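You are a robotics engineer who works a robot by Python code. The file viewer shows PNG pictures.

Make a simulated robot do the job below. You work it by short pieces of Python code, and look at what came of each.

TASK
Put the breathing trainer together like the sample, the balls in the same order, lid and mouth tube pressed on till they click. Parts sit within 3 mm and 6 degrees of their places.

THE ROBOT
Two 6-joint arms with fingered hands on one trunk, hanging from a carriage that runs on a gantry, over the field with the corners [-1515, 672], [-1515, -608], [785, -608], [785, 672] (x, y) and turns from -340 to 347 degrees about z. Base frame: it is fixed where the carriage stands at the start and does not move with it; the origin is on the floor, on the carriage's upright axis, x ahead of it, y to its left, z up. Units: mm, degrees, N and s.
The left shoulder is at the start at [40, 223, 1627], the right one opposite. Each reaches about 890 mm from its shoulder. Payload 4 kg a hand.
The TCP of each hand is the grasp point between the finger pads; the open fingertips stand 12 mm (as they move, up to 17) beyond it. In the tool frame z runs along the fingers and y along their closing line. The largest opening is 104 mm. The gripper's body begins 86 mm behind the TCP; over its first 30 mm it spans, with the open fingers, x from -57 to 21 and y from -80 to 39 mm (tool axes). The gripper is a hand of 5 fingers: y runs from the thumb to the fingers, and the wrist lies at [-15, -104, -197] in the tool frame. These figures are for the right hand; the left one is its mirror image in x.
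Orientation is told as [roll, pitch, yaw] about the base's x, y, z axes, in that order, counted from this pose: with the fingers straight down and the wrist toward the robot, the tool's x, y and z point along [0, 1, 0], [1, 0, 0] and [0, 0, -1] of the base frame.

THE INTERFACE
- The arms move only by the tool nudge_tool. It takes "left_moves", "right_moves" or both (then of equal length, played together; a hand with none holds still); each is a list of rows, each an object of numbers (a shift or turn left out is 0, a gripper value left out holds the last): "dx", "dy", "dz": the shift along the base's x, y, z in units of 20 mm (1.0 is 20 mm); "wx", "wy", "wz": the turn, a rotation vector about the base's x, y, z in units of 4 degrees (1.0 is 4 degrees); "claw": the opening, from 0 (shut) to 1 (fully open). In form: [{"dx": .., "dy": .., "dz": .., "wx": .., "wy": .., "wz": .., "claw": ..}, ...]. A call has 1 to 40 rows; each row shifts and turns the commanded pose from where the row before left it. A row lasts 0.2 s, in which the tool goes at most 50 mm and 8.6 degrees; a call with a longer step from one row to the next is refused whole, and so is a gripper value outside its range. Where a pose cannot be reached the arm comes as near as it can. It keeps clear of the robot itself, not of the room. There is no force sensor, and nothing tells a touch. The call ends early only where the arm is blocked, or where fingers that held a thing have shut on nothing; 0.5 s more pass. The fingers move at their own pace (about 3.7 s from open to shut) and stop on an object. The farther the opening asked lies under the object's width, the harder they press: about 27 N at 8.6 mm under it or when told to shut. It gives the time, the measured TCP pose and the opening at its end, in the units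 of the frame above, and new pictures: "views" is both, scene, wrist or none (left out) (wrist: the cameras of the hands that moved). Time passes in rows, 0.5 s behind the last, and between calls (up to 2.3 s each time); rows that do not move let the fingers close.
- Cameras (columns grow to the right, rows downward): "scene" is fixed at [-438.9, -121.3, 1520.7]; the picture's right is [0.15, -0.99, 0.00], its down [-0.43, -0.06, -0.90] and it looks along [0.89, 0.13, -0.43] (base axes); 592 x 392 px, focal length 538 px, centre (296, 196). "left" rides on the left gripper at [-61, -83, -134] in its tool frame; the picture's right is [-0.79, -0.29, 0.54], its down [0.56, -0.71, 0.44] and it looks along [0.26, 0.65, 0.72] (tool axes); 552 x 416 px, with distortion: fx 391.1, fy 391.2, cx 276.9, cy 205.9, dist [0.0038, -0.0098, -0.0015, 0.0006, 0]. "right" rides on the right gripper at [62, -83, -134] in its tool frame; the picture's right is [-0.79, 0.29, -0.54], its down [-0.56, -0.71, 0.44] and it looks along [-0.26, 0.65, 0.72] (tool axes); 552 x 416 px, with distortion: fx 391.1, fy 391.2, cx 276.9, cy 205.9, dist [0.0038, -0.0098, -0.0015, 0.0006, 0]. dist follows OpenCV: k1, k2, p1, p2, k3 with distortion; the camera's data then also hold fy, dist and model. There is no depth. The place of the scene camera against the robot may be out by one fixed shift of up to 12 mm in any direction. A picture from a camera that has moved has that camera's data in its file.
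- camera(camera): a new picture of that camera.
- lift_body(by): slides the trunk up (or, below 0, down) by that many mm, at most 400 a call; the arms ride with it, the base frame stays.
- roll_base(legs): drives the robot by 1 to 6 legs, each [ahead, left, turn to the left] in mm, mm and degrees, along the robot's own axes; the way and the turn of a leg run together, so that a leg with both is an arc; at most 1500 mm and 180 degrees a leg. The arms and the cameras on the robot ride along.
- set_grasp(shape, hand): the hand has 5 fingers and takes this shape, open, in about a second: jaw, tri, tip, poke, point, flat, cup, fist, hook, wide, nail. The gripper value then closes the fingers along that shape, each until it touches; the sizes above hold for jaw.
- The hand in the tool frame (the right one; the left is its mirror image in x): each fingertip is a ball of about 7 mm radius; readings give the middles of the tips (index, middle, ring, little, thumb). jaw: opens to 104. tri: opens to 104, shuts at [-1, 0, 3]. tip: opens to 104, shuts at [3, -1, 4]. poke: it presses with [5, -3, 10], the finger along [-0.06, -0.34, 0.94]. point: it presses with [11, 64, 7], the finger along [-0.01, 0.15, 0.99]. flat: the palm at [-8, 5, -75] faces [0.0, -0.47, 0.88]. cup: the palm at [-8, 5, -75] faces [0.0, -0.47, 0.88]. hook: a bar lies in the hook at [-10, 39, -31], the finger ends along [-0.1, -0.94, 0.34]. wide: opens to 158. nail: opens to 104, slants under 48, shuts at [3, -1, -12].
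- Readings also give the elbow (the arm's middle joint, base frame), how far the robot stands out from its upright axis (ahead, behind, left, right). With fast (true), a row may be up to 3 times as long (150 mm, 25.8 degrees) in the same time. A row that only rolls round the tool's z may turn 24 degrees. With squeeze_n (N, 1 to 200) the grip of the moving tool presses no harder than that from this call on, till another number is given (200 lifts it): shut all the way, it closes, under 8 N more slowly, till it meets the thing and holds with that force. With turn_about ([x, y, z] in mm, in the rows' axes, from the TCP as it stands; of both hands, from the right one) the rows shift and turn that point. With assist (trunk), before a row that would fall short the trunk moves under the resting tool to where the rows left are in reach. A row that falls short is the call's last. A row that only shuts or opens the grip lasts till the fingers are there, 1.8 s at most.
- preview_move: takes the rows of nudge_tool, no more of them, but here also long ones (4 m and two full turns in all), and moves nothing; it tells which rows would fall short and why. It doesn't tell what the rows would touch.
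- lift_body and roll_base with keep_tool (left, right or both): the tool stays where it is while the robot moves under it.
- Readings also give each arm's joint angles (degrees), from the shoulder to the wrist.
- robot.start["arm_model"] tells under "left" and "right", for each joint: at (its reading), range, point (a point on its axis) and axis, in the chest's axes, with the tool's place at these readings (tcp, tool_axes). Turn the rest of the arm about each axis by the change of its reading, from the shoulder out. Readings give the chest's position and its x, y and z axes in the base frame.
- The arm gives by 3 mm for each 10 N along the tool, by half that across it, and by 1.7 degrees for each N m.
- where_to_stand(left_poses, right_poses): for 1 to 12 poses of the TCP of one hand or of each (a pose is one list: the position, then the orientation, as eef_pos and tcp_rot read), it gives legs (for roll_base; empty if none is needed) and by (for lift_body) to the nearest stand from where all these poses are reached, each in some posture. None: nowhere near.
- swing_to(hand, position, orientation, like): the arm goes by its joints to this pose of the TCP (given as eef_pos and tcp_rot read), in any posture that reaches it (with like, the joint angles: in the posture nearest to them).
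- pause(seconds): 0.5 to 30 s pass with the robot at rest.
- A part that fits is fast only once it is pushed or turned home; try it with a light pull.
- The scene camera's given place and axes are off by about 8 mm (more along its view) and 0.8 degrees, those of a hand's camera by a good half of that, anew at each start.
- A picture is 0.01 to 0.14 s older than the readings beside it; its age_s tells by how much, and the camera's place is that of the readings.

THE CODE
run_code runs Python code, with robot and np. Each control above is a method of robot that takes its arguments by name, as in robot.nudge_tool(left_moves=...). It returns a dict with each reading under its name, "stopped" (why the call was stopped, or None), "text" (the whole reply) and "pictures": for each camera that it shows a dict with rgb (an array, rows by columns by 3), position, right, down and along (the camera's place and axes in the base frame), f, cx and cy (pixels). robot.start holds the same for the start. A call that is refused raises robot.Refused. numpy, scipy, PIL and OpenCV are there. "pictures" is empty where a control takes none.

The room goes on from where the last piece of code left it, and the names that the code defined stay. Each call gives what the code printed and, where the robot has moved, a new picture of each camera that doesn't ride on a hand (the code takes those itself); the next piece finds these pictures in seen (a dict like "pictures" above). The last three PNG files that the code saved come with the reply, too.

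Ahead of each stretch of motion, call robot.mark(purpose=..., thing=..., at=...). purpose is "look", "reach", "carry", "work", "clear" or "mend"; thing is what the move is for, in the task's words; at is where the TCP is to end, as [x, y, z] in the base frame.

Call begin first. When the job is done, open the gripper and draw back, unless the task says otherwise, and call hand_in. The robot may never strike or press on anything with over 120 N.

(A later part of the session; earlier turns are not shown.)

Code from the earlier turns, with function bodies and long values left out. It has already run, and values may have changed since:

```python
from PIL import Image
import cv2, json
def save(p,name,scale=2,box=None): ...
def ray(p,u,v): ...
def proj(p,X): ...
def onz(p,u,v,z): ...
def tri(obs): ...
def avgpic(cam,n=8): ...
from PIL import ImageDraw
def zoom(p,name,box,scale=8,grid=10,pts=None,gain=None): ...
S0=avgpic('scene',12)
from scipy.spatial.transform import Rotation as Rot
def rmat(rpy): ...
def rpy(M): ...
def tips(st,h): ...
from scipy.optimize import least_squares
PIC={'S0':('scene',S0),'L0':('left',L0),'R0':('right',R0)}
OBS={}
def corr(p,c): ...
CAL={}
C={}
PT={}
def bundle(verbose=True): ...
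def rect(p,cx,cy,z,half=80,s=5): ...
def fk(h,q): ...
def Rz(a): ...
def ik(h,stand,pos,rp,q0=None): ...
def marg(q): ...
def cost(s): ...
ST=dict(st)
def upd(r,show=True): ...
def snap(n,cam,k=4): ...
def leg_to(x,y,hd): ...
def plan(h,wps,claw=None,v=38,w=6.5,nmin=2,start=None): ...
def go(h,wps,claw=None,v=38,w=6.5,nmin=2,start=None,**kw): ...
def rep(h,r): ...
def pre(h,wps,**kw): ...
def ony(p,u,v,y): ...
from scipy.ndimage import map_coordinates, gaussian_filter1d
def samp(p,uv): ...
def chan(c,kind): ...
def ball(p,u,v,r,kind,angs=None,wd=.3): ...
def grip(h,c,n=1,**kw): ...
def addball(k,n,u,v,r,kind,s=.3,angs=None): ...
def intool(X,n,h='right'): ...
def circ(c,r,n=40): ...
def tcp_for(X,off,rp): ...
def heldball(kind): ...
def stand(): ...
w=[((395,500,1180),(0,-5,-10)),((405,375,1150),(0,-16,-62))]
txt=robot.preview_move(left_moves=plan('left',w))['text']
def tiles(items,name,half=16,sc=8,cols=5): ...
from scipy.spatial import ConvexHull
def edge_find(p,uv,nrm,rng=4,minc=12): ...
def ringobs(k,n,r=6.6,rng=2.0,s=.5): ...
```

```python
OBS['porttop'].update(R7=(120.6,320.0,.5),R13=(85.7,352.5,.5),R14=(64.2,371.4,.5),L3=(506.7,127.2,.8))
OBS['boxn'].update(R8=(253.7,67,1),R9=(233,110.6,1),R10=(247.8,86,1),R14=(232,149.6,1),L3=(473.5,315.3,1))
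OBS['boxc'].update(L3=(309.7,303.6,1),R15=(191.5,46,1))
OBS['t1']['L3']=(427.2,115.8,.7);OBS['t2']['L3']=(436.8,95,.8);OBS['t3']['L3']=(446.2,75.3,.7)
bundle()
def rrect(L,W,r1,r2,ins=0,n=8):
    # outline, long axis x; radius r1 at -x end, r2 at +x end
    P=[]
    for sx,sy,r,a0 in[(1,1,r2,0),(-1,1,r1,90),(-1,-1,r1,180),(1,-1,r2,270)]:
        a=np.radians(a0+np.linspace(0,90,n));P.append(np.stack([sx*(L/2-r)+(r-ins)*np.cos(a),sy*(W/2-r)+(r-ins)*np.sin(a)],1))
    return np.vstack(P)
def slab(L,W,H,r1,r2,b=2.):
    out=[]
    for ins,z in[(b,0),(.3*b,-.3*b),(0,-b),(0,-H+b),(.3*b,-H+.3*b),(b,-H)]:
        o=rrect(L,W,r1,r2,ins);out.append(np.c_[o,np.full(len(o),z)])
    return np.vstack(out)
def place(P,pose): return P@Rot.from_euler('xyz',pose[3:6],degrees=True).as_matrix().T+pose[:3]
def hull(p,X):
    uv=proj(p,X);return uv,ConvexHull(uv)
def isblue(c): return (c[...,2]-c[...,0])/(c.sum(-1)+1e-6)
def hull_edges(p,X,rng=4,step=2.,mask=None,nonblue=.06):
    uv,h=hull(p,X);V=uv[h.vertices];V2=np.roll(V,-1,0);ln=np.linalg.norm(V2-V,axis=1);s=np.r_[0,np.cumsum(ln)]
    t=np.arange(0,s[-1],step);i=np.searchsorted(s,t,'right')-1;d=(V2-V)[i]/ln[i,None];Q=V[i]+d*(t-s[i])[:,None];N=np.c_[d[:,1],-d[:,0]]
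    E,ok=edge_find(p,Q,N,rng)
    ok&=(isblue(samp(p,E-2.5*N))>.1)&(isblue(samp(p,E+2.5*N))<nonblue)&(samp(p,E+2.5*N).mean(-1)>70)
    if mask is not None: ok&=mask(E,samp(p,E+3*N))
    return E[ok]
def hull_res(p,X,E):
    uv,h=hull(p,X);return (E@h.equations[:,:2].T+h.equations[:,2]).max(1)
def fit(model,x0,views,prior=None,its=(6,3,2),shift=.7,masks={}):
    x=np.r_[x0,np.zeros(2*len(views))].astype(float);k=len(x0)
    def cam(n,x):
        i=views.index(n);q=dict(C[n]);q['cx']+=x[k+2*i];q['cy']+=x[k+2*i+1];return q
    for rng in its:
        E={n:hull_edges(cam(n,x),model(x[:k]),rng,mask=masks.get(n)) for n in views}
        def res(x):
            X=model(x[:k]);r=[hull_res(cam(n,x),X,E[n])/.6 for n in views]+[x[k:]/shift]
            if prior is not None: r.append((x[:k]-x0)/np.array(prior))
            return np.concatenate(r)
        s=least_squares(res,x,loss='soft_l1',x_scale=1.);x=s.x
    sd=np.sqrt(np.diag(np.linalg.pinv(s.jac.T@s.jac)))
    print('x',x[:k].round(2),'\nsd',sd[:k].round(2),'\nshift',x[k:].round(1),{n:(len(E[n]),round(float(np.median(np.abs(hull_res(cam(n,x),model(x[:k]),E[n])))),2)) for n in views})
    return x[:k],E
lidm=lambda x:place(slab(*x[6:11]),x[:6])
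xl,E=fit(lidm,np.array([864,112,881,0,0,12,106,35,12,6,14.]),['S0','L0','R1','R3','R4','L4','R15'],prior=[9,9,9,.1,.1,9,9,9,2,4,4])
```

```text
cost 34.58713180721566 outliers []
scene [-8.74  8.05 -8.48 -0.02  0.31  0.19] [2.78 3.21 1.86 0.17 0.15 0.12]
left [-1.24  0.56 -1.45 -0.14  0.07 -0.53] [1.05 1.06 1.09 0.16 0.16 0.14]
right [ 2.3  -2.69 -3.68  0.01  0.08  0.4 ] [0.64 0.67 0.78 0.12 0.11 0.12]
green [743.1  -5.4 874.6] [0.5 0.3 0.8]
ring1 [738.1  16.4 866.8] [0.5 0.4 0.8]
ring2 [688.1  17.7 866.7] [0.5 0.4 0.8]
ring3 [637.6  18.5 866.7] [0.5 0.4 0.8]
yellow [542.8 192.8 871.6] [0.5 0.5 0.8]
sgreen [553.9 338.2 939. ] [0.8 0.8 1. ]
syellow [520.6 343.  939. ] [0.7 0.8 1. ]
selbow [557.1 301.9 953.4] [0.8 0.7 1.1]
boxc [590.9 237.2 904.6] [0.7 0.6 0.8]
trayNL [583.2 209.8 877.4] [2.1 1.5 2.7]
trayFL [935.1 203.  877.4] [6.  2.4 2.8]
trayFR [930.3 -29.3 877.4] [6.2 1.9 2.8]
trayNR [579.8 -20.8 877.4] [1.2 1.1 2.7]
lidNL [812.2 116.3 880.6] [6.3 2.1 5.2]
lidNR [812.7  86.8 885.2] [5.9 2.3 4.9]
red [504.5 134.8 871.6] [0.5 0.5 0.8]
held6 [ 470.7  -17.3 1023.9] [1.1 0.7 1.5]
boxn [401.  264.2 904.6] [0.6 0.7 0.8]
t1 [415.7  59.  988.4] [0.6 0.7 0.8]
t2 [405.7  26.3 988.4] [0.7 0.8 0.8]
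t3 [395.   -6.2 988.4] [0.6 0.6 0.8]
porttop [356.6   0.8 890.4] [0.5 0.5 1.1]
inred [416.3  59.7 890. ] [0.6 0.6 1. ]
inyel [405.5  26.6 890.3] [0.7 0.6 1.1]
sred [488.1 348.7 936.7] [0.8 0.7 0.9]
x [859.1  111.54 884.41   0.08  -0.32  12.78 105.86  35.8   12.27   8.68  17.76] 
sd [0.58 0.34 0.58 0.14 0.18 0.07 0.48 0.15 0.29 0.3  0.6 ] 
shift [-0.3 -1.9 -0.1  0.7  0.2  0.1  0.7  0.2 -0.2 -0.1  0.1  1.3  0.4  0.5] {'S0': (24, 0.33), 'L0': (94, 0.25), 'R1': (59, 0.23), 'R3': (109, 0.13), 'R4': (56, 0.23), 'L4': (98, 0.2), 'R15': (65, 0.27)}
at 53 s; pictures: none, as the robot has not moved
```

```python
rp=(0,0,102.8);T=tcp_for([859.1,111.5,878.8],[-1,0,3.5],rp);print(T)
w=[(T+[-2,-22,85],rp),(T+[0,0,35],rp)]
txt=robot.preview_move(right_moves=plan('right',w+[(T,None)]))['text'];print(txt)
if txt.startswith('every'):
    go('right',w,claw=.5)
    snap('R16','right',8);snap('L5','left',8)
    def over(n,X,name,box=(0,0,552,416),sc=2,extra=None,gain=None):
        uv,h=hull(C[n],X);P=uv[h.vertices]
        if extra is not None: P=np.vstack([P,proj(C[n],extra)])
        zoom(C[n],name,box,sc,grid=0,pts=P,gain=gain)
    over('R16',lidm(xl),'a.png');over('L5',lidm(xl),'b.png',(300,120,552,320),5)
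```

```text
[858.12485065 111.2784515  882.3       ]
every row is in reach
right fingertips at the last pose, as now bent (base frame): [[843.0, 135.0, 878.0], [861.0, 139.0, 878.0], [883.0, 111.0, 937.0], [900.0, 111.0, 944.0], [863.0, 87.0, 879.0]]
t 55.4 stop None right [856.4, 110.7, 917.2] [0.0, 0.0, 102.7] w 51.4 [8.7, -7.6, 0.0, 79.2, 25.2, -69.2, -63.9] chest [432.2, -129.6, 1520.7]
at 55 s; pictures: scene, a.png, b.png
```

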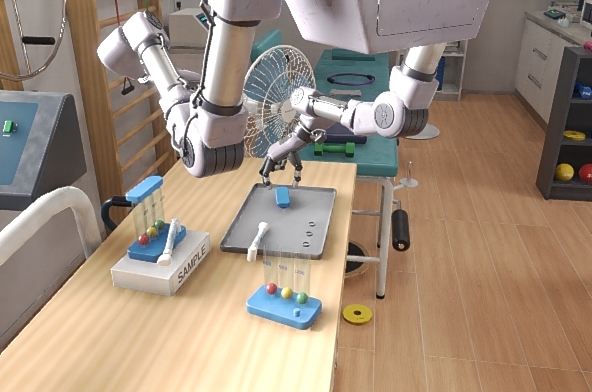

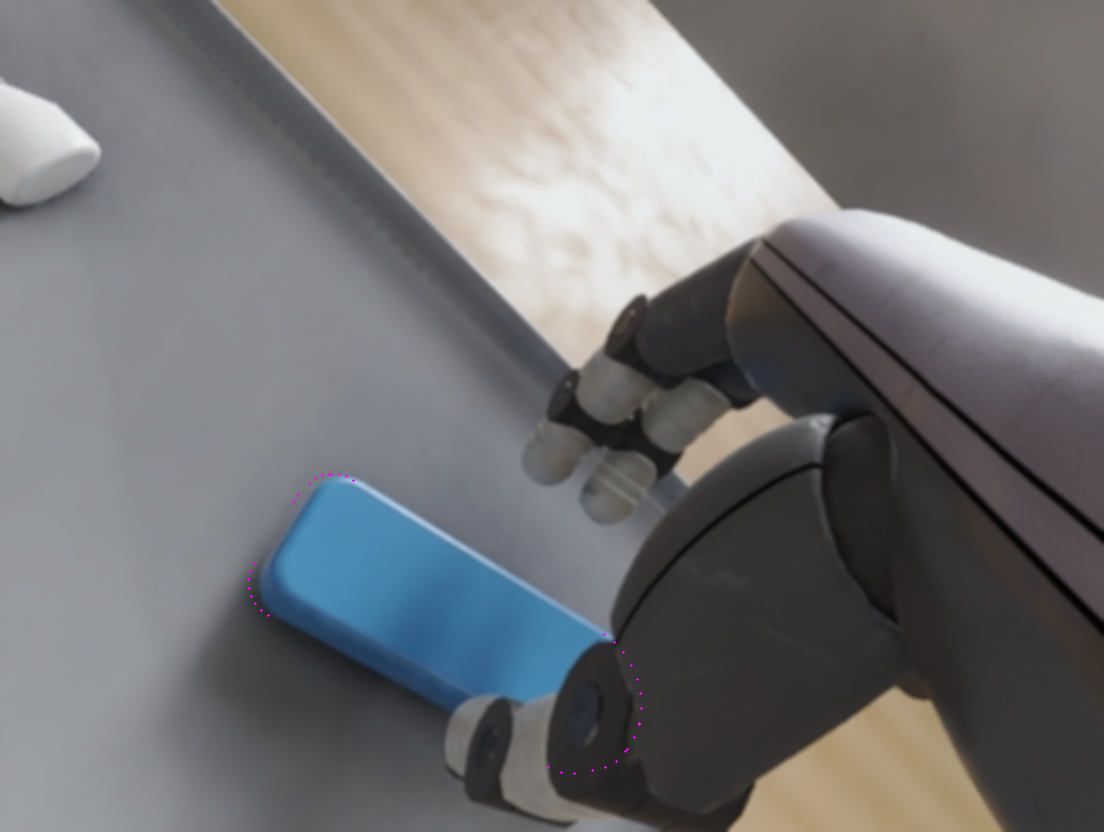

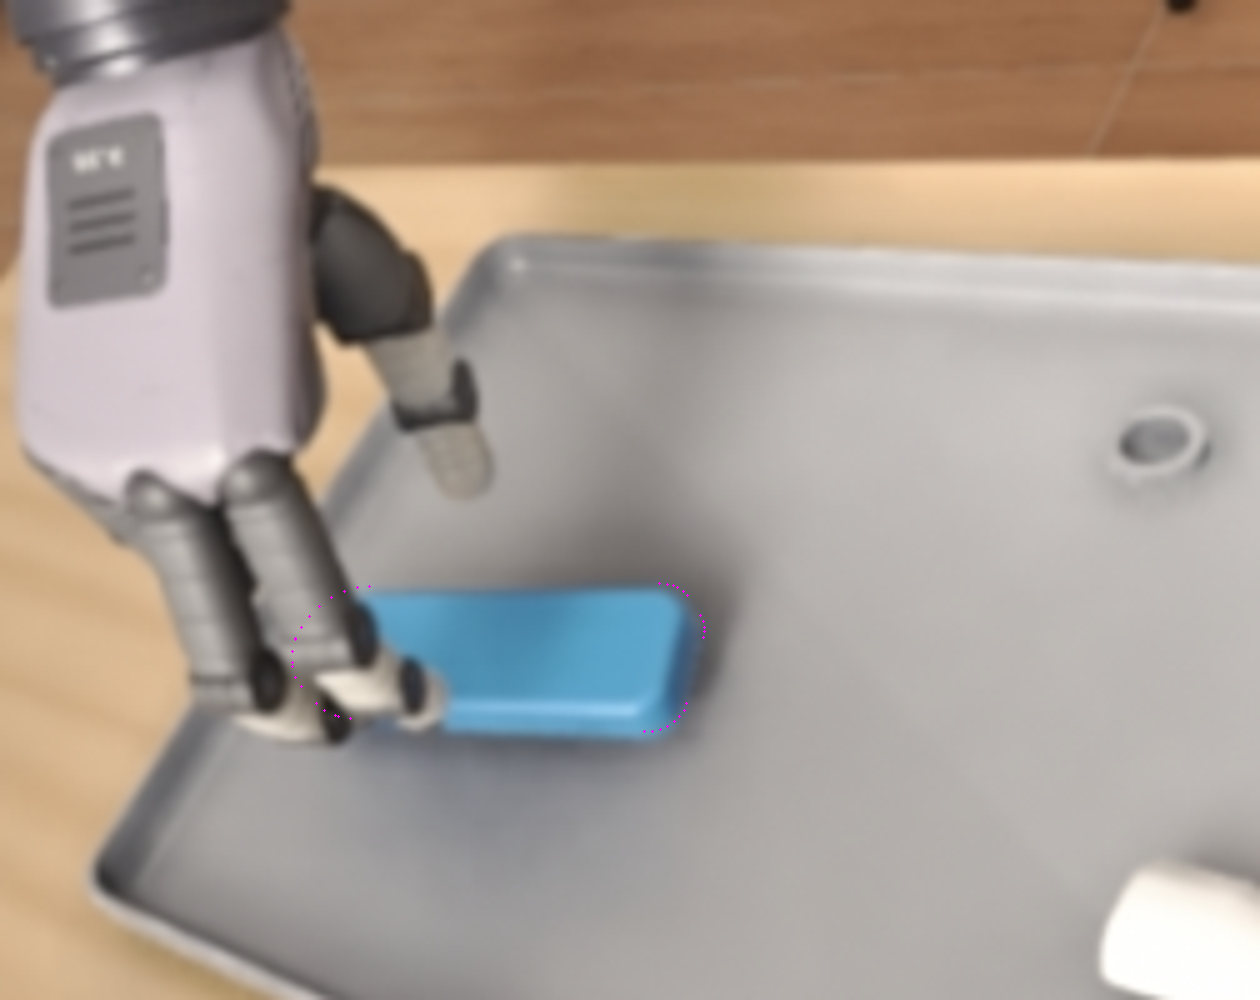

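```python
LS=list(xl[6:11]);LID=slab(*LS)
lm=lambda x:place(LID,x)
x,E=fit(lm,np.r_[xl[:3],0,0,xl[5]],['R16'],prior=[9,9,.01,.01,.01,9],shift=.01)
x2,E=fit(lm,np.r_[xl[:3],0,0,xl[5]],['R16'],prior=[9,9,9,.01,.01,9],shift=.01)
x3,E=fit(lm,np.r_[xl[:3],0,0,xl[5]],['R16','L5'],prior=[9,9,9,.01,.01,9],shift=.3)
rp=(0,0,90+x[5]);T=tcp_for([x[0],x[1],878.8],[-1,0,3.5],rp);print(T)
go('right',[(T,rp)],v=14)
snap('R17','right',8);snap('L6','left',8)
x,E=fit(lm,x,['R17'],prior=[9,9,9,.01,.01,9],shift=.01)
print(intool(x[:3],'R17'),ST['right_fingertips'])
over('R17',lm(x),'a.png',(120,160,400,416),4);over('L6',lm(x),'b.png',(300,120,552,320),5)
```

```text
x [861.33 113.04 884.41   0.    -0.    12.95] 
sd [0.07 0.05 0.01 0.01 0.01 0.1 ] 
shift [ 0. -0.] {'R16': (111, 0.05)}
x [861.5  111.21 887.54   0.    -0.    12.93] 
sd [0.18 1.79 3.07 0.01 0.01 0.1 ] 
shift [0. 0.] {'R16': (109, 0.06)}
x [861.23 113.6  883.39  -0.    -0.    12.96] 
sd [0.16 0.24 0.4  0.01 0.01 0.1 ] 
shift [ 0.1  0.   0.3 -0. ] {'R16': (110, 0.05), 'L5': (57, 0.1)}
[860.36011377 112.81608589 882.3       ]
t 56.8 stop None right [860.1, 114.2, 881.8] [0.0, -0.1, 102.7] w 51.4 [11.5, -6.6, 0.0, 69.4, 27.7, -62.9, -67.3] chest [432.2, -129.5, 1520.7]
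x [861.21 115.07 878.4    0.    -0.    12.41] 
sd [0.15 1.1  1.56 0.01 0.01 0.16] 
shift [0. 0.] {'R17': (86, 0.14)}
[-1.27801417  0.59846881  3.4057706 ] [[8.1, 33.1, 4.1], [-10.0, 32.8, 3.7], [-26.3, -7.2, -54.7], [-42.3, -9.4, -61.6], [0.2, -34.5, 2.7]]
at 57 s; pictures: scene, a.png, b.png
```

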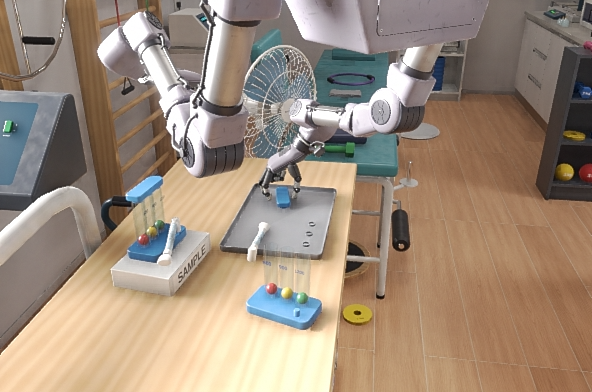

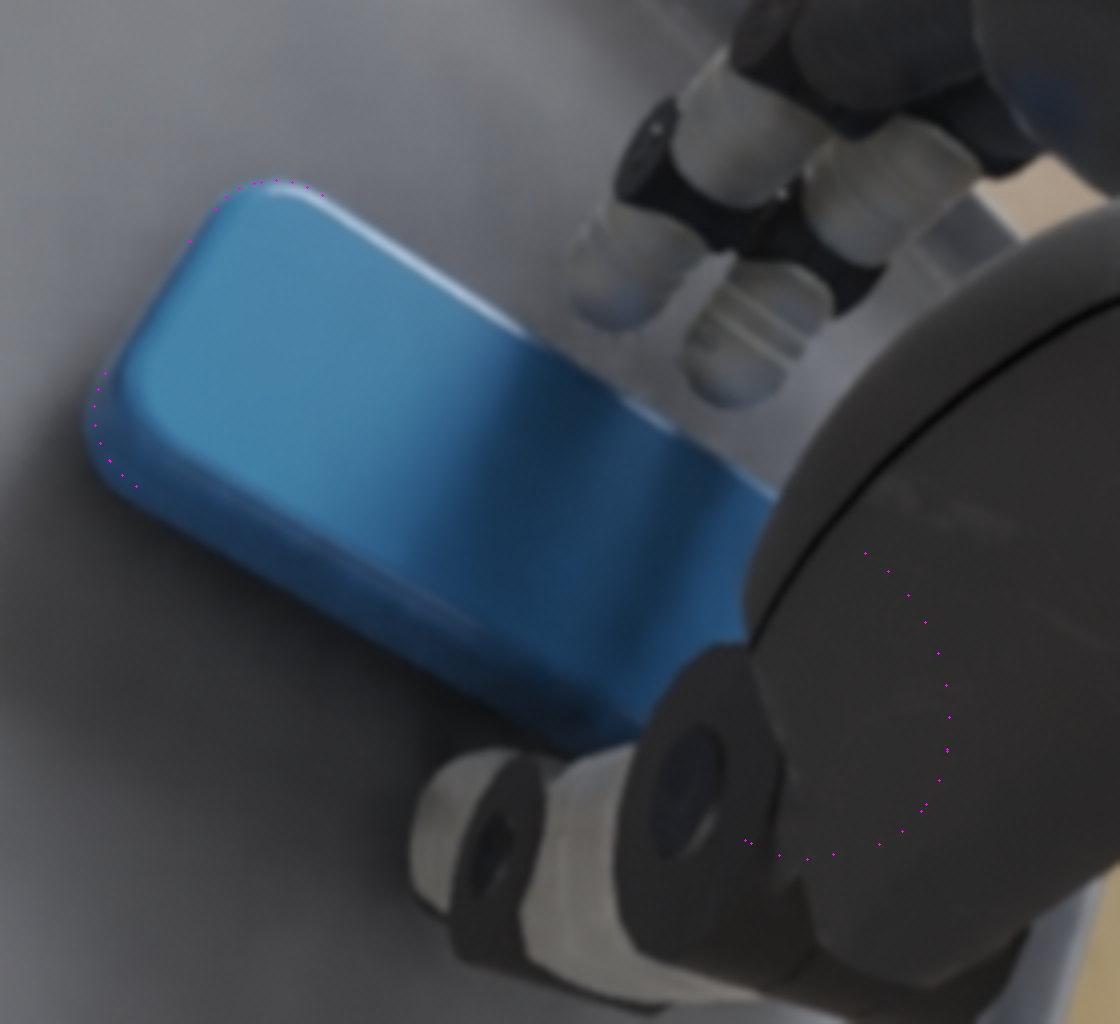

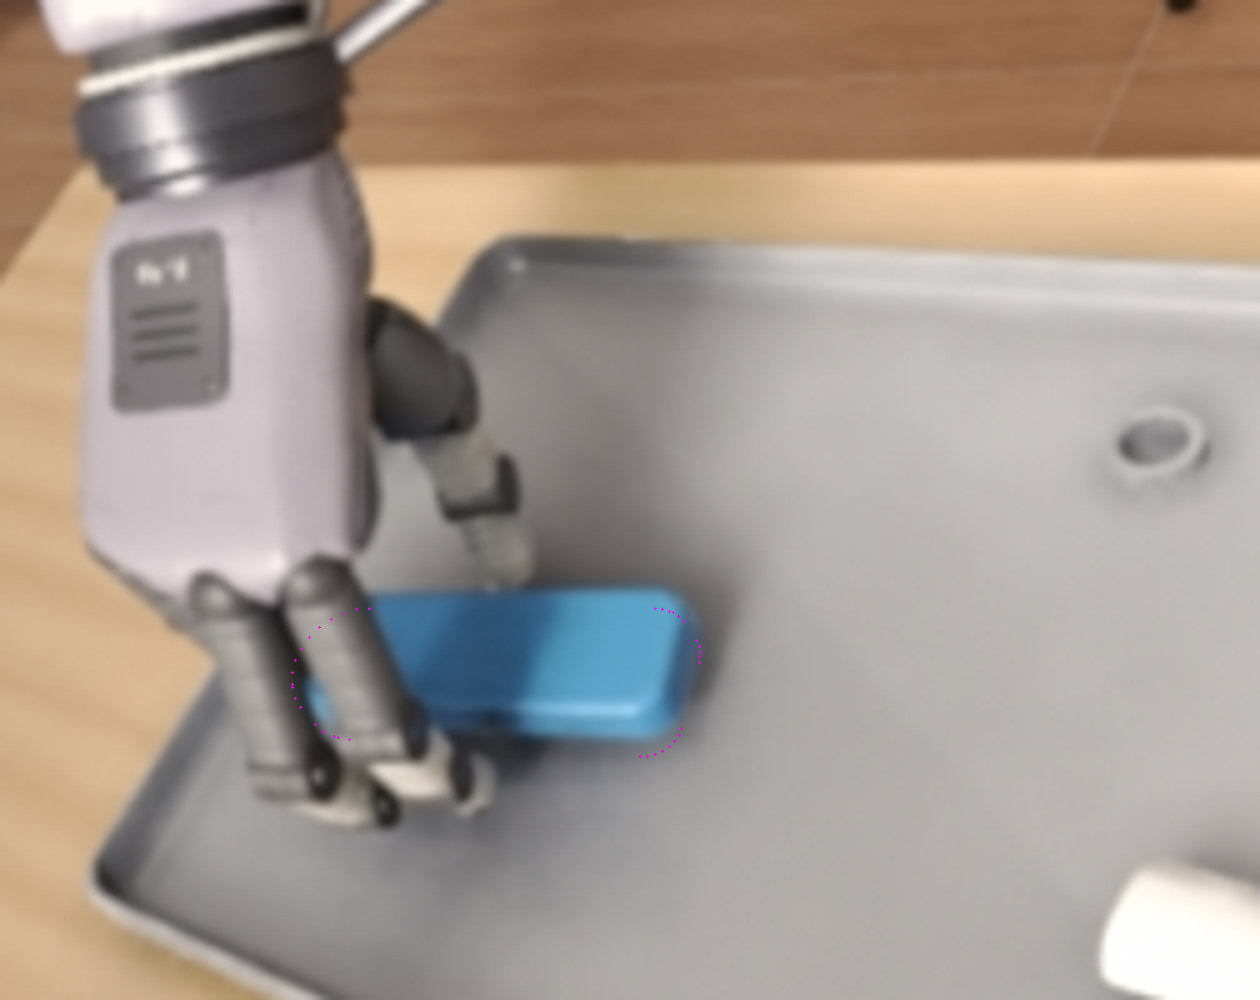

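```python
def hull_edges(p,X,rng=4,step=2.,mask=None,nonblue=.08):
    uv,h=hull(p,X);V=uv[h.vertices];V2=np.roll(V,-1,0);ln=np.linalg.norm(V2-V,axis=1);s=np.r_[0,np.cumsum(ln)]
    t=np.arange(0,s[-1],step);i=np.searchsorted(s,t,'right')-1;d=(V2-V)[i]/ln[i,None];Q=V[i]+d*(t-s[i])[:,None];N=np.c_[d[:,1],-d[:,0]]
    E,ok=edge_find(p,Q,N,rng)
    ok&=(isblue(samp(p,E-2.5*N))>.1)&(isblue(samp(p,E+2.5*N))<nonblue)
    if mask is not None: ok&=mask(E)
    return E[ok]
def outside(*polys): return lambda E:np.array([all(cv2.pointPolygonTest(np.array(pl,np.float32),(float(e[0]),float(e[1])),False)<0 for pl in polys) for e in E])
RH=[(216,416),(216,335),(235,318),(300,300),(304,275),(330,235),(360,120),(552,90),(552,416)]
RF=[(250,215),(250,262),(305,290),(330,235),(360,120),(300,150)]
LF6=[(300,120),(375,120),(393,260),(402,290),(300,300)]
x,E=fit(lm,x3,['R17','L6'],prior=[9,9,9,.01,.01,9],shift=.3,masks={'R17':outside(RH),'L6':outside(LF6)})
o=intool(x[:3],'R17');print(o)
if -4<o[2]<0:
    grip('right',0,3,squeeze_n=25)
    snap('R18','right',8);snap('L7','left',8)
    x,E=fit(lm,x,['R18','L7'],prior=[9,9,9,3,3,9],shift=.3,masks={'R18':outside(RH,RF),'L7':outside(LF6)})
    print(intool(x[:3],'R18'))
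    over('R18',lm(x),'a.png',(120,160,400,416),4);over('L7',lm(x),'b.png',(300,120,552,320),5)
```

```text
x [861.57 111.15 883.81   0.    -0.    12.46] 
sd [0.14 0.16 0.25 0.01 0.01 0.13] 
shift [0.2 0.  0.2 1.7] {'R17': (145, 0.13), 'L6': (48, 0.14)}
[-0.76581439 -3.29722836 -2.02037261]
t 58.9 stop None right [860.0, 114.0, 881.7] [0.0, 0.0, 102.7] w 28.5 [11.5, -6.6, 0.0, 69.4, 27.6, -62.9, -67.3] chest [432.2, -129.6, 1520.7]
[[7.1, 22.2, 4.2], [-10.4, 22.2, 2.4], [-26.3, -6.8, -62.2], [-41.7, -8.9, -67.8], [1.1, -23.3, 2.5]]
x [861.02 113.09 883.36   2.71  -1.38  11.75] 
sd [0.14 0.28 0.71 1.21 0.44 0.24] 
shift [0.1 0.  0.1 0.8] {'R18': (123, 0.09), 'L7': (52, 0.28)}
[-0.7950087  -1.11380074 -1.66146153]
at 59 s; pictures: scene, a.png, b.png
```

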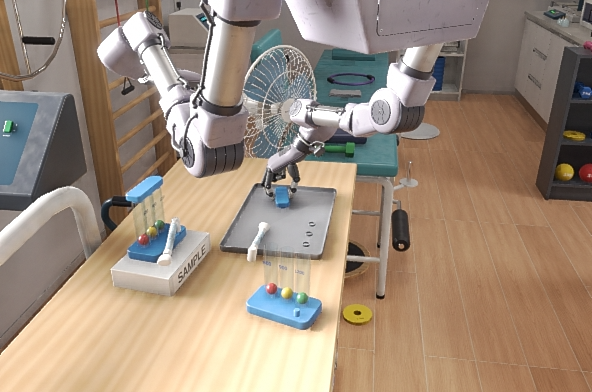

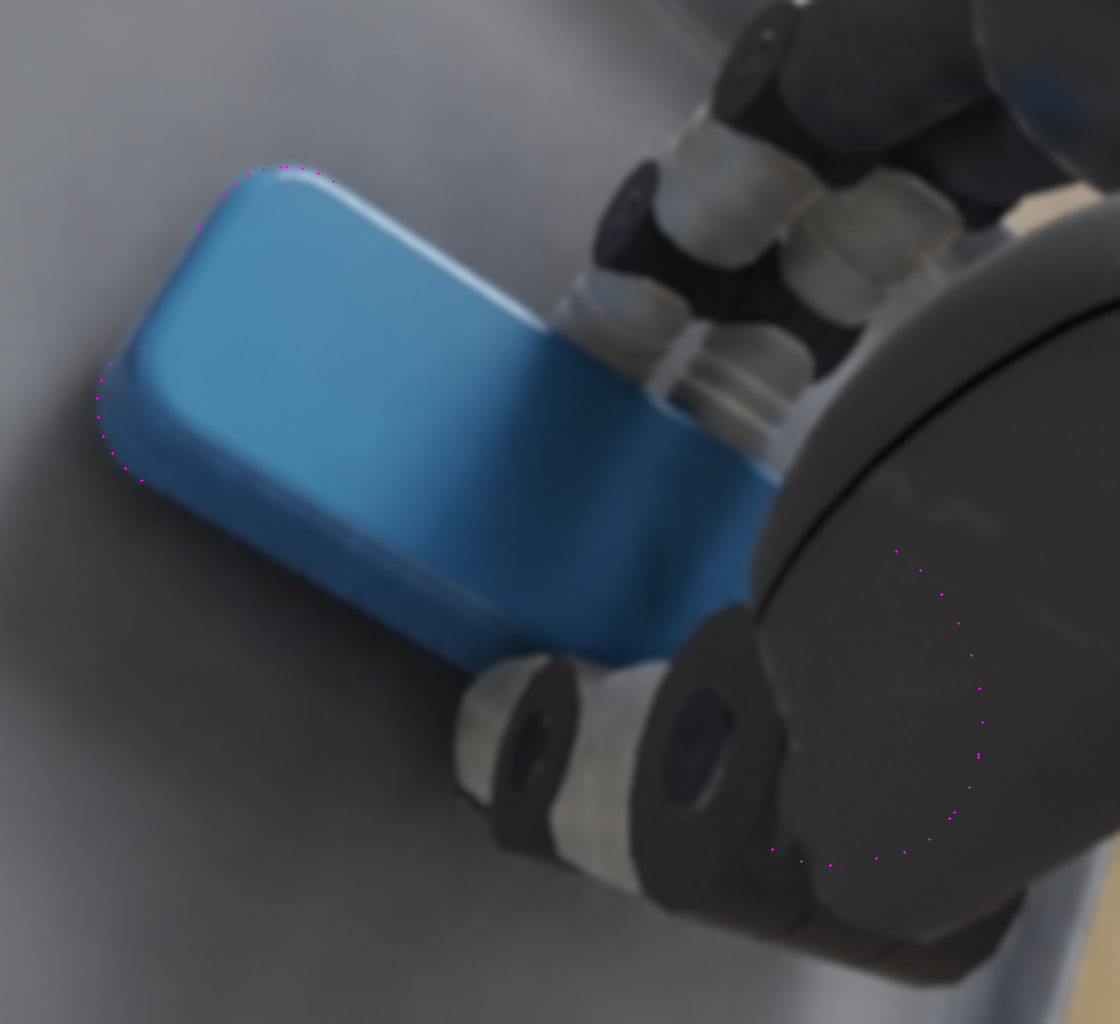

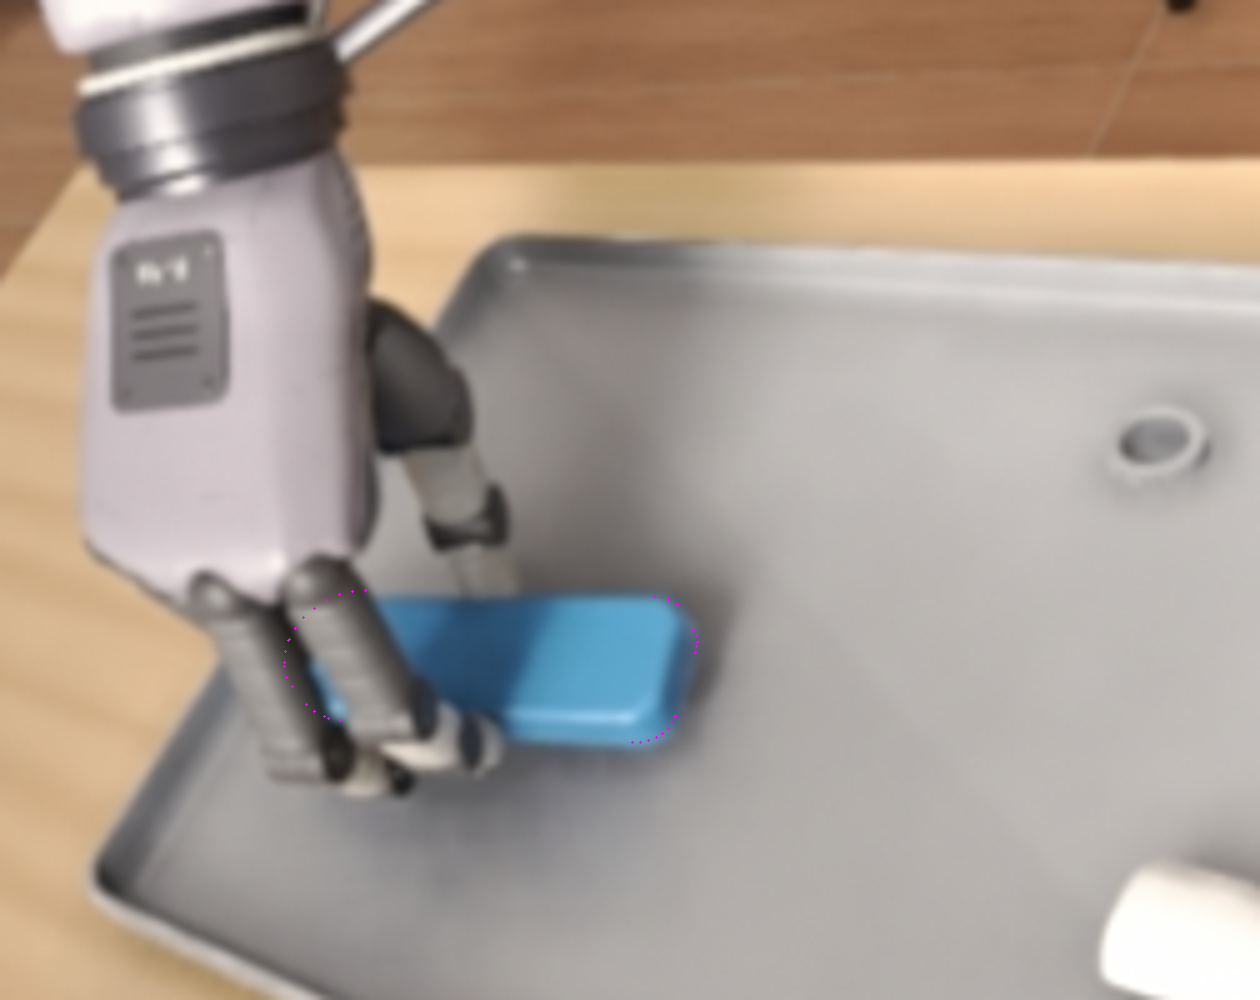

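```python
robot.mark(purpose='carry',thing='lid',at=[406,26,1000])
w=[((860,108,925),(0,0,100)),((895,5,1060),(0,0,40))]
txt=robot.preview_move(right_moves=plan('right',w+[((938,-83,1040),(0,0,-17)),((938,-83,990),(0,0,-17))]))['text'];print(txt)
if txt.startswith('every'):
    go('right',w)
    snap('R19','right',8);snap('L8','left',8)
    save(C['R19'],'r.png');save(C['L8'],'l.png')
```

```text
right hand would fall short: row 10, 11, 12, 13, 14, 15, 16, 17, 18, 19, 20, 21 (row 10: the arm would meet the robot's body; short by 4.0 mm and 2.0 degrees; another posture of the arm reaches the last pose; with assist the robot looks for a place from which the rows are in reach)
right fingertips at the last pose, as now bent (base frame): [[962.0, -82.0, 986.0], [957.0, -99.0, 987.0], [924.0, -107.0, 1053.0], [918.0, -121.0, 1058.0], [917.0, -76.0, 987.0]]
at 59 s; pictures: scene
```

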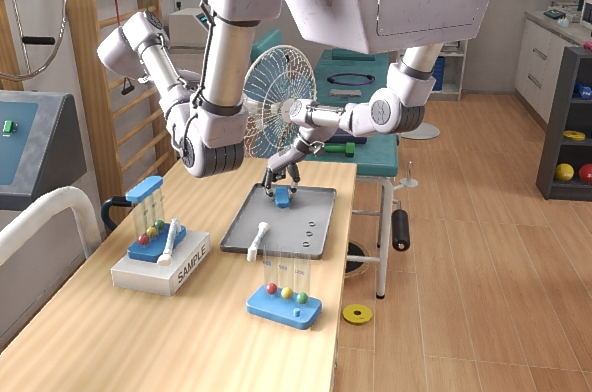

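```python
for p,y in [((895,5,1060),40),((895,5,1060),70),((900,-20,1060),60),((938,-83,1040),-17),((950,-125,1040),-17),((950,-125,990),-17)]: print(p,y,ik('right',stand(),p,(0,0,y)))
w=[((861,104,925),(0,0,101)),((900,-20,1060),(0,0,60))]
txt=robot.preview_move(right_moves=plan('right',w+[((950,-125,1040),(0,0,-17)),((950,-125,990),(0,0,-17))]))['text'];print(txt)
if txt.startswith('every'):
    go('right',w)
    snap('R19','right',8);snap('L8','left',8)
    save(C['R19'],'r.png');save(C['L8'],'l.png')
```

```text
(895, 5, 1060) 40 (array([ -7., -13.,  -0., 117., -12., -72.,  -2.]), 0.0, array([ 552., -214., 1185.]))
(895, 5, 1060) 70 (array([ -6.,   0.,  -0., 119.,  16., -80., -24.]), 0.0, array([ 615., -265., 1175.]))
(900, -20, 1060) 60 (array([ -9.,   1.,  -0., 122.,  11., -77., -14.]), 0.0, array([ 604., -286., 1176.]))
(938, -83, 1040) -17 (array([ -7.,  -9.,  -0., 107., -40., -80.,  58.]), 0.0, array([ 574., -231., 1179.]))
(950, -125, 1040) -17 (array([-10.,  -1.,   0., 111., -33., -82.,  60.]), 0.0, array([ 591., -281., 1177.]))
(950, -125, 990) -17 (array([-11.,  -0.,   0., 102., -34., -74.,  65.]), 0.0, array([ 587., -286., 1177.]))
every row is in reach
right fingertips at the last pose, as now bent (base frame): [[974.0, -124.0, 986.0], [969.0, -140.0, 987.0], [936.0, -148.0, 1053.0], [930.0, -162.0, 1058.0], [928.0, -118.0, 987.0]]
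t 61.6 stop None right [901.1, -20.8, 1060.4] [0.1, -0.3, 60.0] w 28.4 [-9.8, 1.5, 0.0, 122.1, 11.0, -76.3, -14.2] chest [432.3, -129.5, 1520.7]
at 62 s; pictures: scene, r.png, l.png
```

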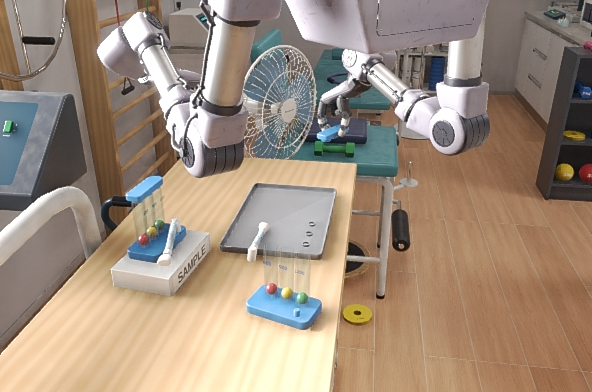

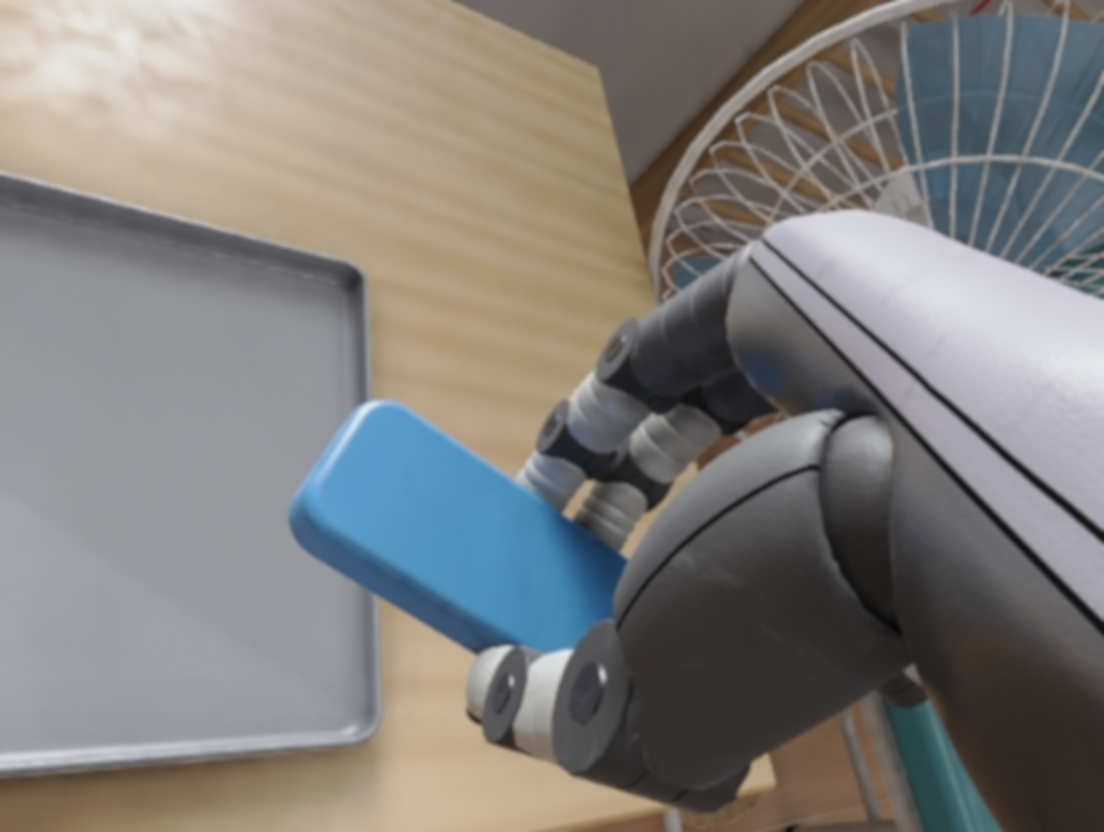

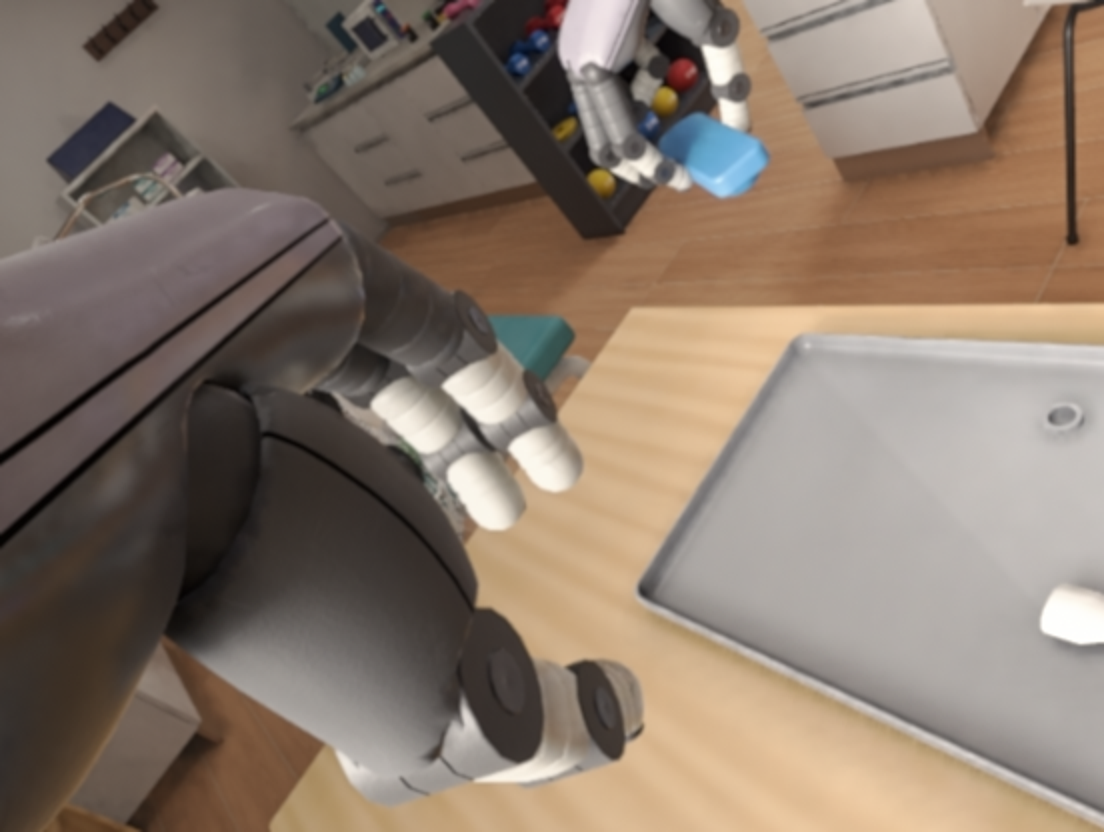

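```python
snap('S19','scene',6)
upd(robot.roll_base(legs=[leg_to(-108,18,44)]))
snap('R20','right',8);snap('L9','left',8);snap('S20','scene',8)
save(C['R20'],'r.png');save(C['L9'],'l.png');zoom(C['S20'],'a.png',(170,150,330,335),6,grid=0)
```

```text
t 64.9 stopped None chest [-104.9, 14.3, 1519.8] [-106.8, 11.8, 44.3]
left [149.3, 416.5, 1149.7] [-0.1, -15.9, -37.9] 41.5 [14.8, 2.2, 0.0, 111.1, 57.1, -104.7, -55.8]
right [361.9, 122.4, 1060.8] [0.1, -0.1, 60.2] 28.4 [-9.6, 1.5, 0.0, 122.1, 11.1, -76.5, -14.4]
at 65 s; pictures: scene, r.png, l.png, a.png
```

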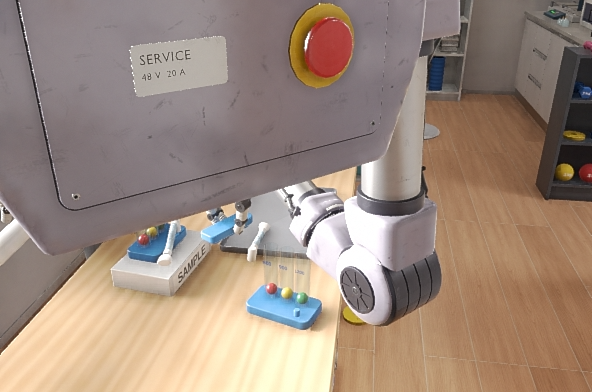

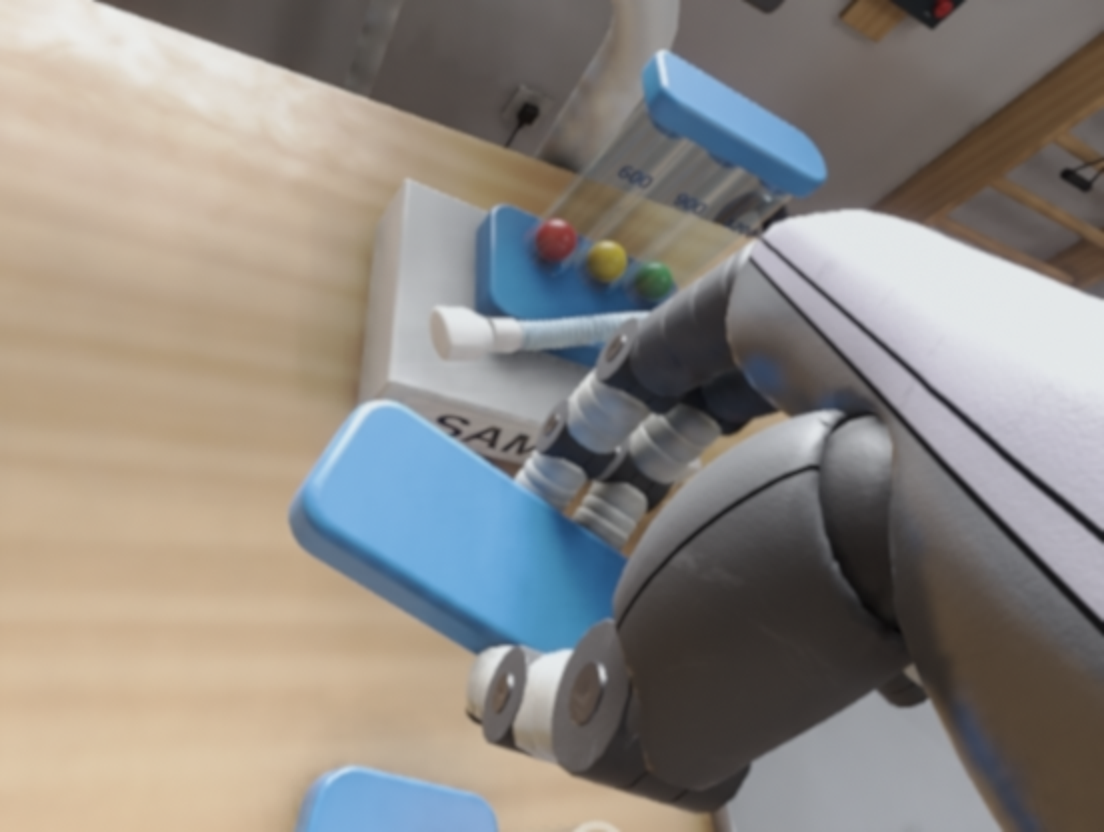

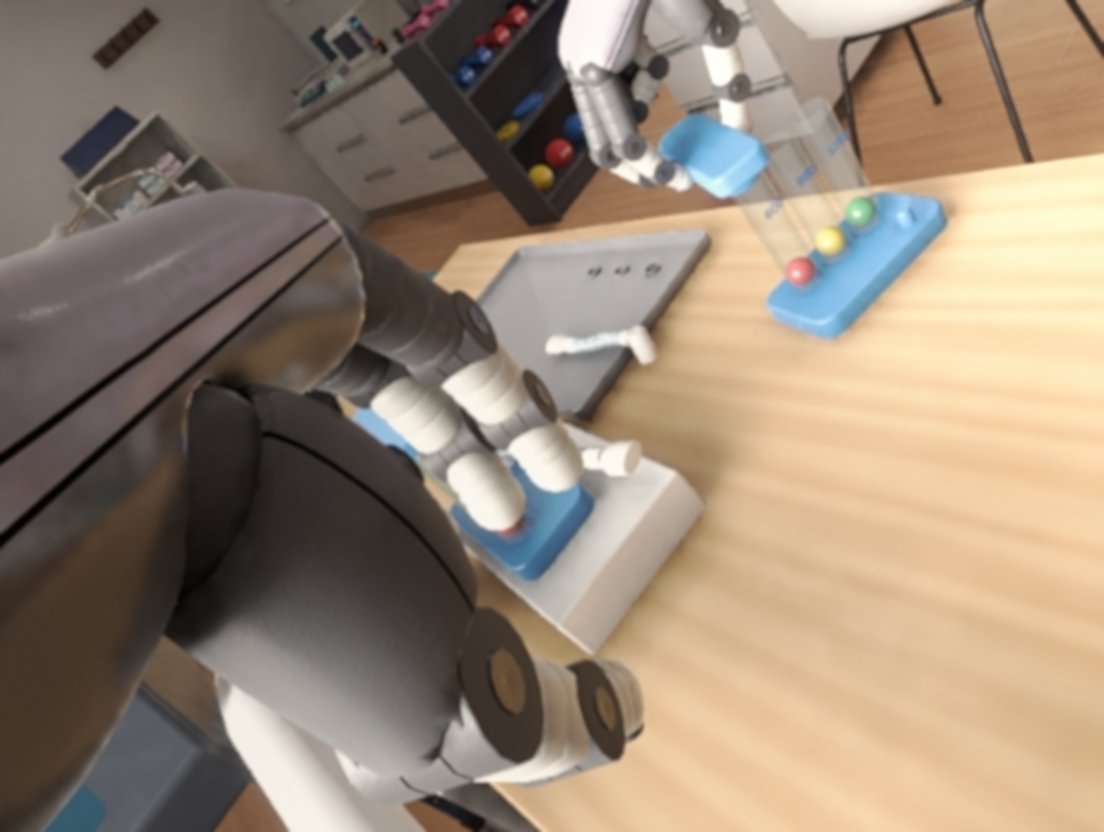

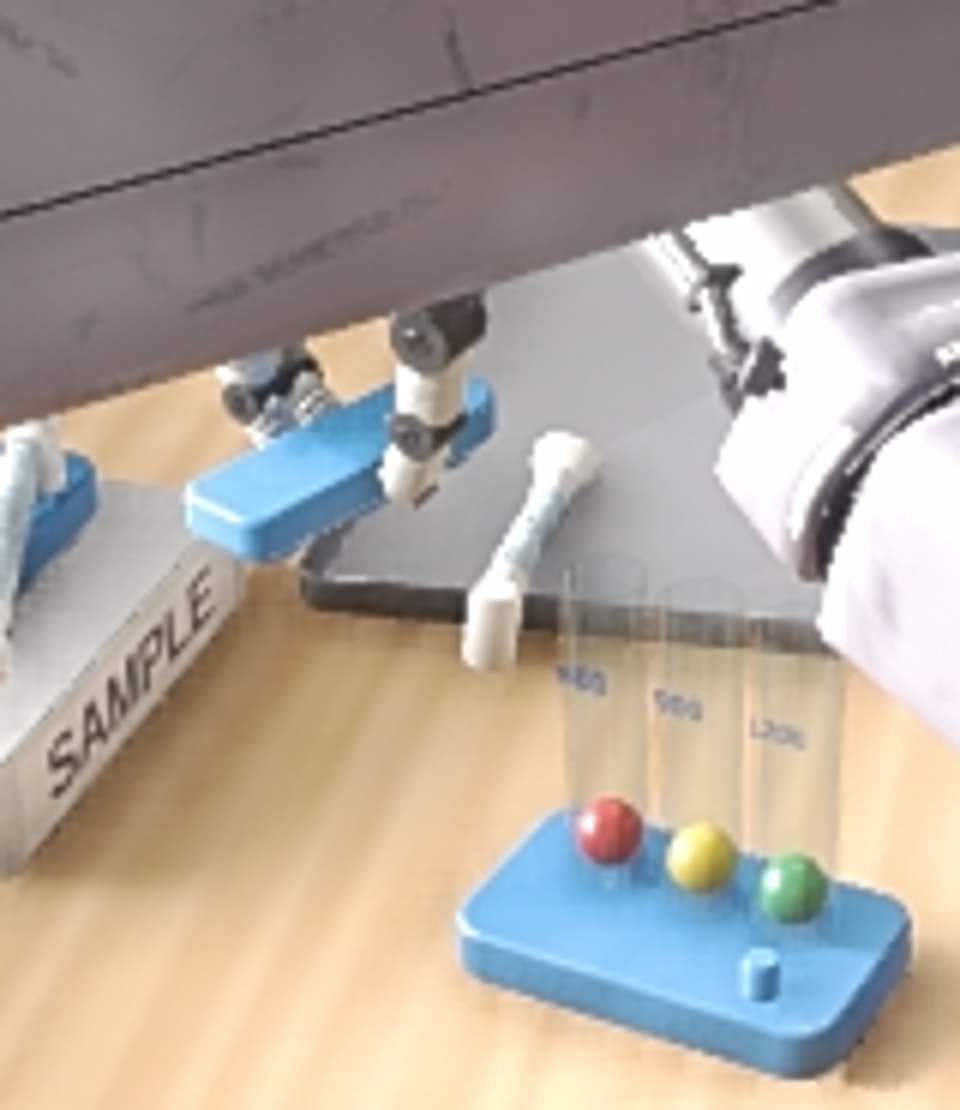

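```python
ALL=dict(PIC)
def rebundle(v=False):
    ALL.update(PIC);used={n for o in OBS.values() for n in o}
    PIC.clear();PIC.update({n:ALL[n] for n in ALL if n in used});bundle(v)
    for n in ALL:
        if n not in used:
            C[n]=(C['S0']|{'rgb':ALL[n][1]['rgb']}) if ALL[n][0]=='scene' else corr(ALL[n][1],CAL[ALL[n][0]])
ALL['S14']=('scene',C['S14'])
addball('sred','R20',277.5,120,11,'red',.4);addball('syellow','R20',303,130.5,10,'yellow',.6);addball('sgreen','R20',327,140,9,'green',.8)
addball('inred','L9',400,135,7.5,'red',.4);addball('inyel','L9',414.5,120,7,'yellow',.5)
OBS['boxl']={'S0':(110.3,268.7,.6),'R9':(270.5,44,1),'R13':(304.5,51.5,1),'R20':(203,89,1),'L9':(295,327,1)}
OBS['boxn'].update(R20=(194,189.5,1.2),L9=(350.5,249.5,2))
rebundle()
basem=lambda x:place(slab(x[4],x[5],x[6],x[7],x[7],2.5),np.r_[x[:3],0,0,x[3]])
xb,E=fit(basem,np.array([391,31,878,-107.6,132,76,18,13.]),['S0','R6','R7','R9','R13','R14','L3','L9'],prior=[9,9,9,9,9,9,3,4],masks={n:outside(RH,RF) for n in('R7','R9','R13')})
xs,E=fit(lm,np.array([520,343,1044,0,0,-8.]),['S0','R9','R13','R20','R10'],prior=[9,9,9,.01,.01,9])
BASE=slab(xb[4],xb[5],xb[6],xb[7],xb[7],2.5);bm=lambda x:place(BASE,x)
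xsb,E=fit(bm,np.array([518,328,922,0,0,-8.]),['S0','L0','R6','R20','L3','L9','R15'],prior=[9,9,9,.01,.01,9],masks={'R20':outside(RH,RF)})
print('lid in sample base',Rz(-xsb[5])@(xs[:3]-xsb[:3]),'elbow',Rz(-xsb[5])@(PT['selbow']-xsb[:3]))
for k in('t1','t2','t3','porttop'): print(k,Rz(-xb[3])@(PT[k]-xb[:3]))
x0=np.r_[np.array(ST['right_eef_pos'])+rmat(ST['right_tcp_rot'])@[-.8,-1,-1.8],0,0,-30]
xh,E=fit(lm,x0,['R20','S20','L9'],prior=[9,9,9,5,5,9],shift=.8,masks={'R20':outside(RH,RF)})
print(intool(xh[:3],'R20'))
over('R20',lm(xh),'a.png',(120,0,430,416),3,extra=np.vstack([lm(xs)[::3],bm(xsb)[::3]]));over('L9',lm(xh),'b.png',(290,30,490,180),6);over('S20',lm(xh),'c.png',(190,200,265,255),14)
```

```text
sred R20 [277.489 119.859   0.025] 0.12 d 436.1
syellow R20 [302.904 130.203   0.024] 0.12 d 461.1
sgreen R20 [327.925 138.786   0.02 ] 0.64 d 562.4
inred L9 [399.596 135.274   0.017] 0.1 d 658.3
inyel L9 [414.427 119.755   0.016] 0.05 d 676.5
cost 115.0552061017751 outliers [('L9', 'boxn', array([-13.1, -14.3])), ('L9', 'boxl', array([-17. , -11.3]))]
scene [ -9.28   7.4  -10.26  -0.05   0.33   0.16] [2.78 3.17 1.82 0.17 0.15 0.12]
left [-0.87  0.76 -2.22 -0.01 -0.03 -0.34] [1.04 1.02 1.06 0.14 0.14 0.13]
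right [ 2.24 -2.92 -3.43 -0.08  0.08  0.4 ] [0.63 0.66 0.77 0.12 0.11 0.12]
x [ 392.37   30.69  877.   -107.8   136.1    80.25   18.87   17.3 ] 
sd [0.25 0.23 0.63 0.05 0.31 0.17 0.32 0.21] 
shift [ 0.3  0.  -0.   0.1  0.7 -0.4  0.8  0.1  0.6  0.3  0.1  0.5 -0.4 -0.3 -0.4 -0.3] {'S0': (88, 0.12), 'R6': (176, 0.15), 'R7': (193, 0.22), 'R9': (175, 0.19), 'R13': (177, 0.2), 'R14': (170, 0.2), 'L3': (89, 0.19), 'L9': (93, 0.1)}
x [ 520.98  342.29 1042.89   -0.     -0.     -7.26] 
sd [0.81 1.31 0.66 0.01 0.01 0.38] 
shift [-1.7 -2.5 -0.3  0.1  2.4  5.2  4.3 -5.3 -0.4  4.9] {'S0': (47, 0.44), 'R9': (40, 0.78), 'R13': (75, 0.84), 'R20': (79, 0.57), 'R10': (26, 0.37)}
x [521.39 332.18 921.64   0.    -0.    -8.04] 
sd [0.36 0.48 0.57 0.01 0.01 0.14] 
shift [-0.2 -0.5  0.4  0.2 -0.4 -1.4  0.  -1.5 -0.5 -1.5 -0.4 -0.7 -1.5 -1.3] {'S0': (41, 0.13), 'L0': (90, 0.24), 'R6': (76, 0.13), 'R20': (44, 0.13), 'L3': (83, 0.38), 'L9': (56, 0.18), 'R15': (40, 0.13)}
lid in sample base [ -1.82421447   9.95662245 121.24716768] elbow [ 39.80810056 -24.41033004  31.03508317]
t1 [-34.21303712  13.35488039 111.11972957]
t2 [  0.01314248  13.8586299  111.1391704 ]
t3 [ 34.15691723  13.52147382 111.1604397 ]
porttop [ 39.30954092 -24.92142154  12.79971233]
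x [ 361.05  123.38 1061.82    4.1    -0.82  -31.56] 
sd [0.35 0.31 0.59 0.93 0.23 0.18] 
shift [-0.4 -0.1 -0.   0.1 -0.8  0. ] {'R20': (96, 0.08), 'S20': (44, 0.27), 'L9': (42, 0.33)}
[ 1.22313869  0.43110494 -1.01602497]
at 65 s; pictures: a.png, b.png, c.png
```

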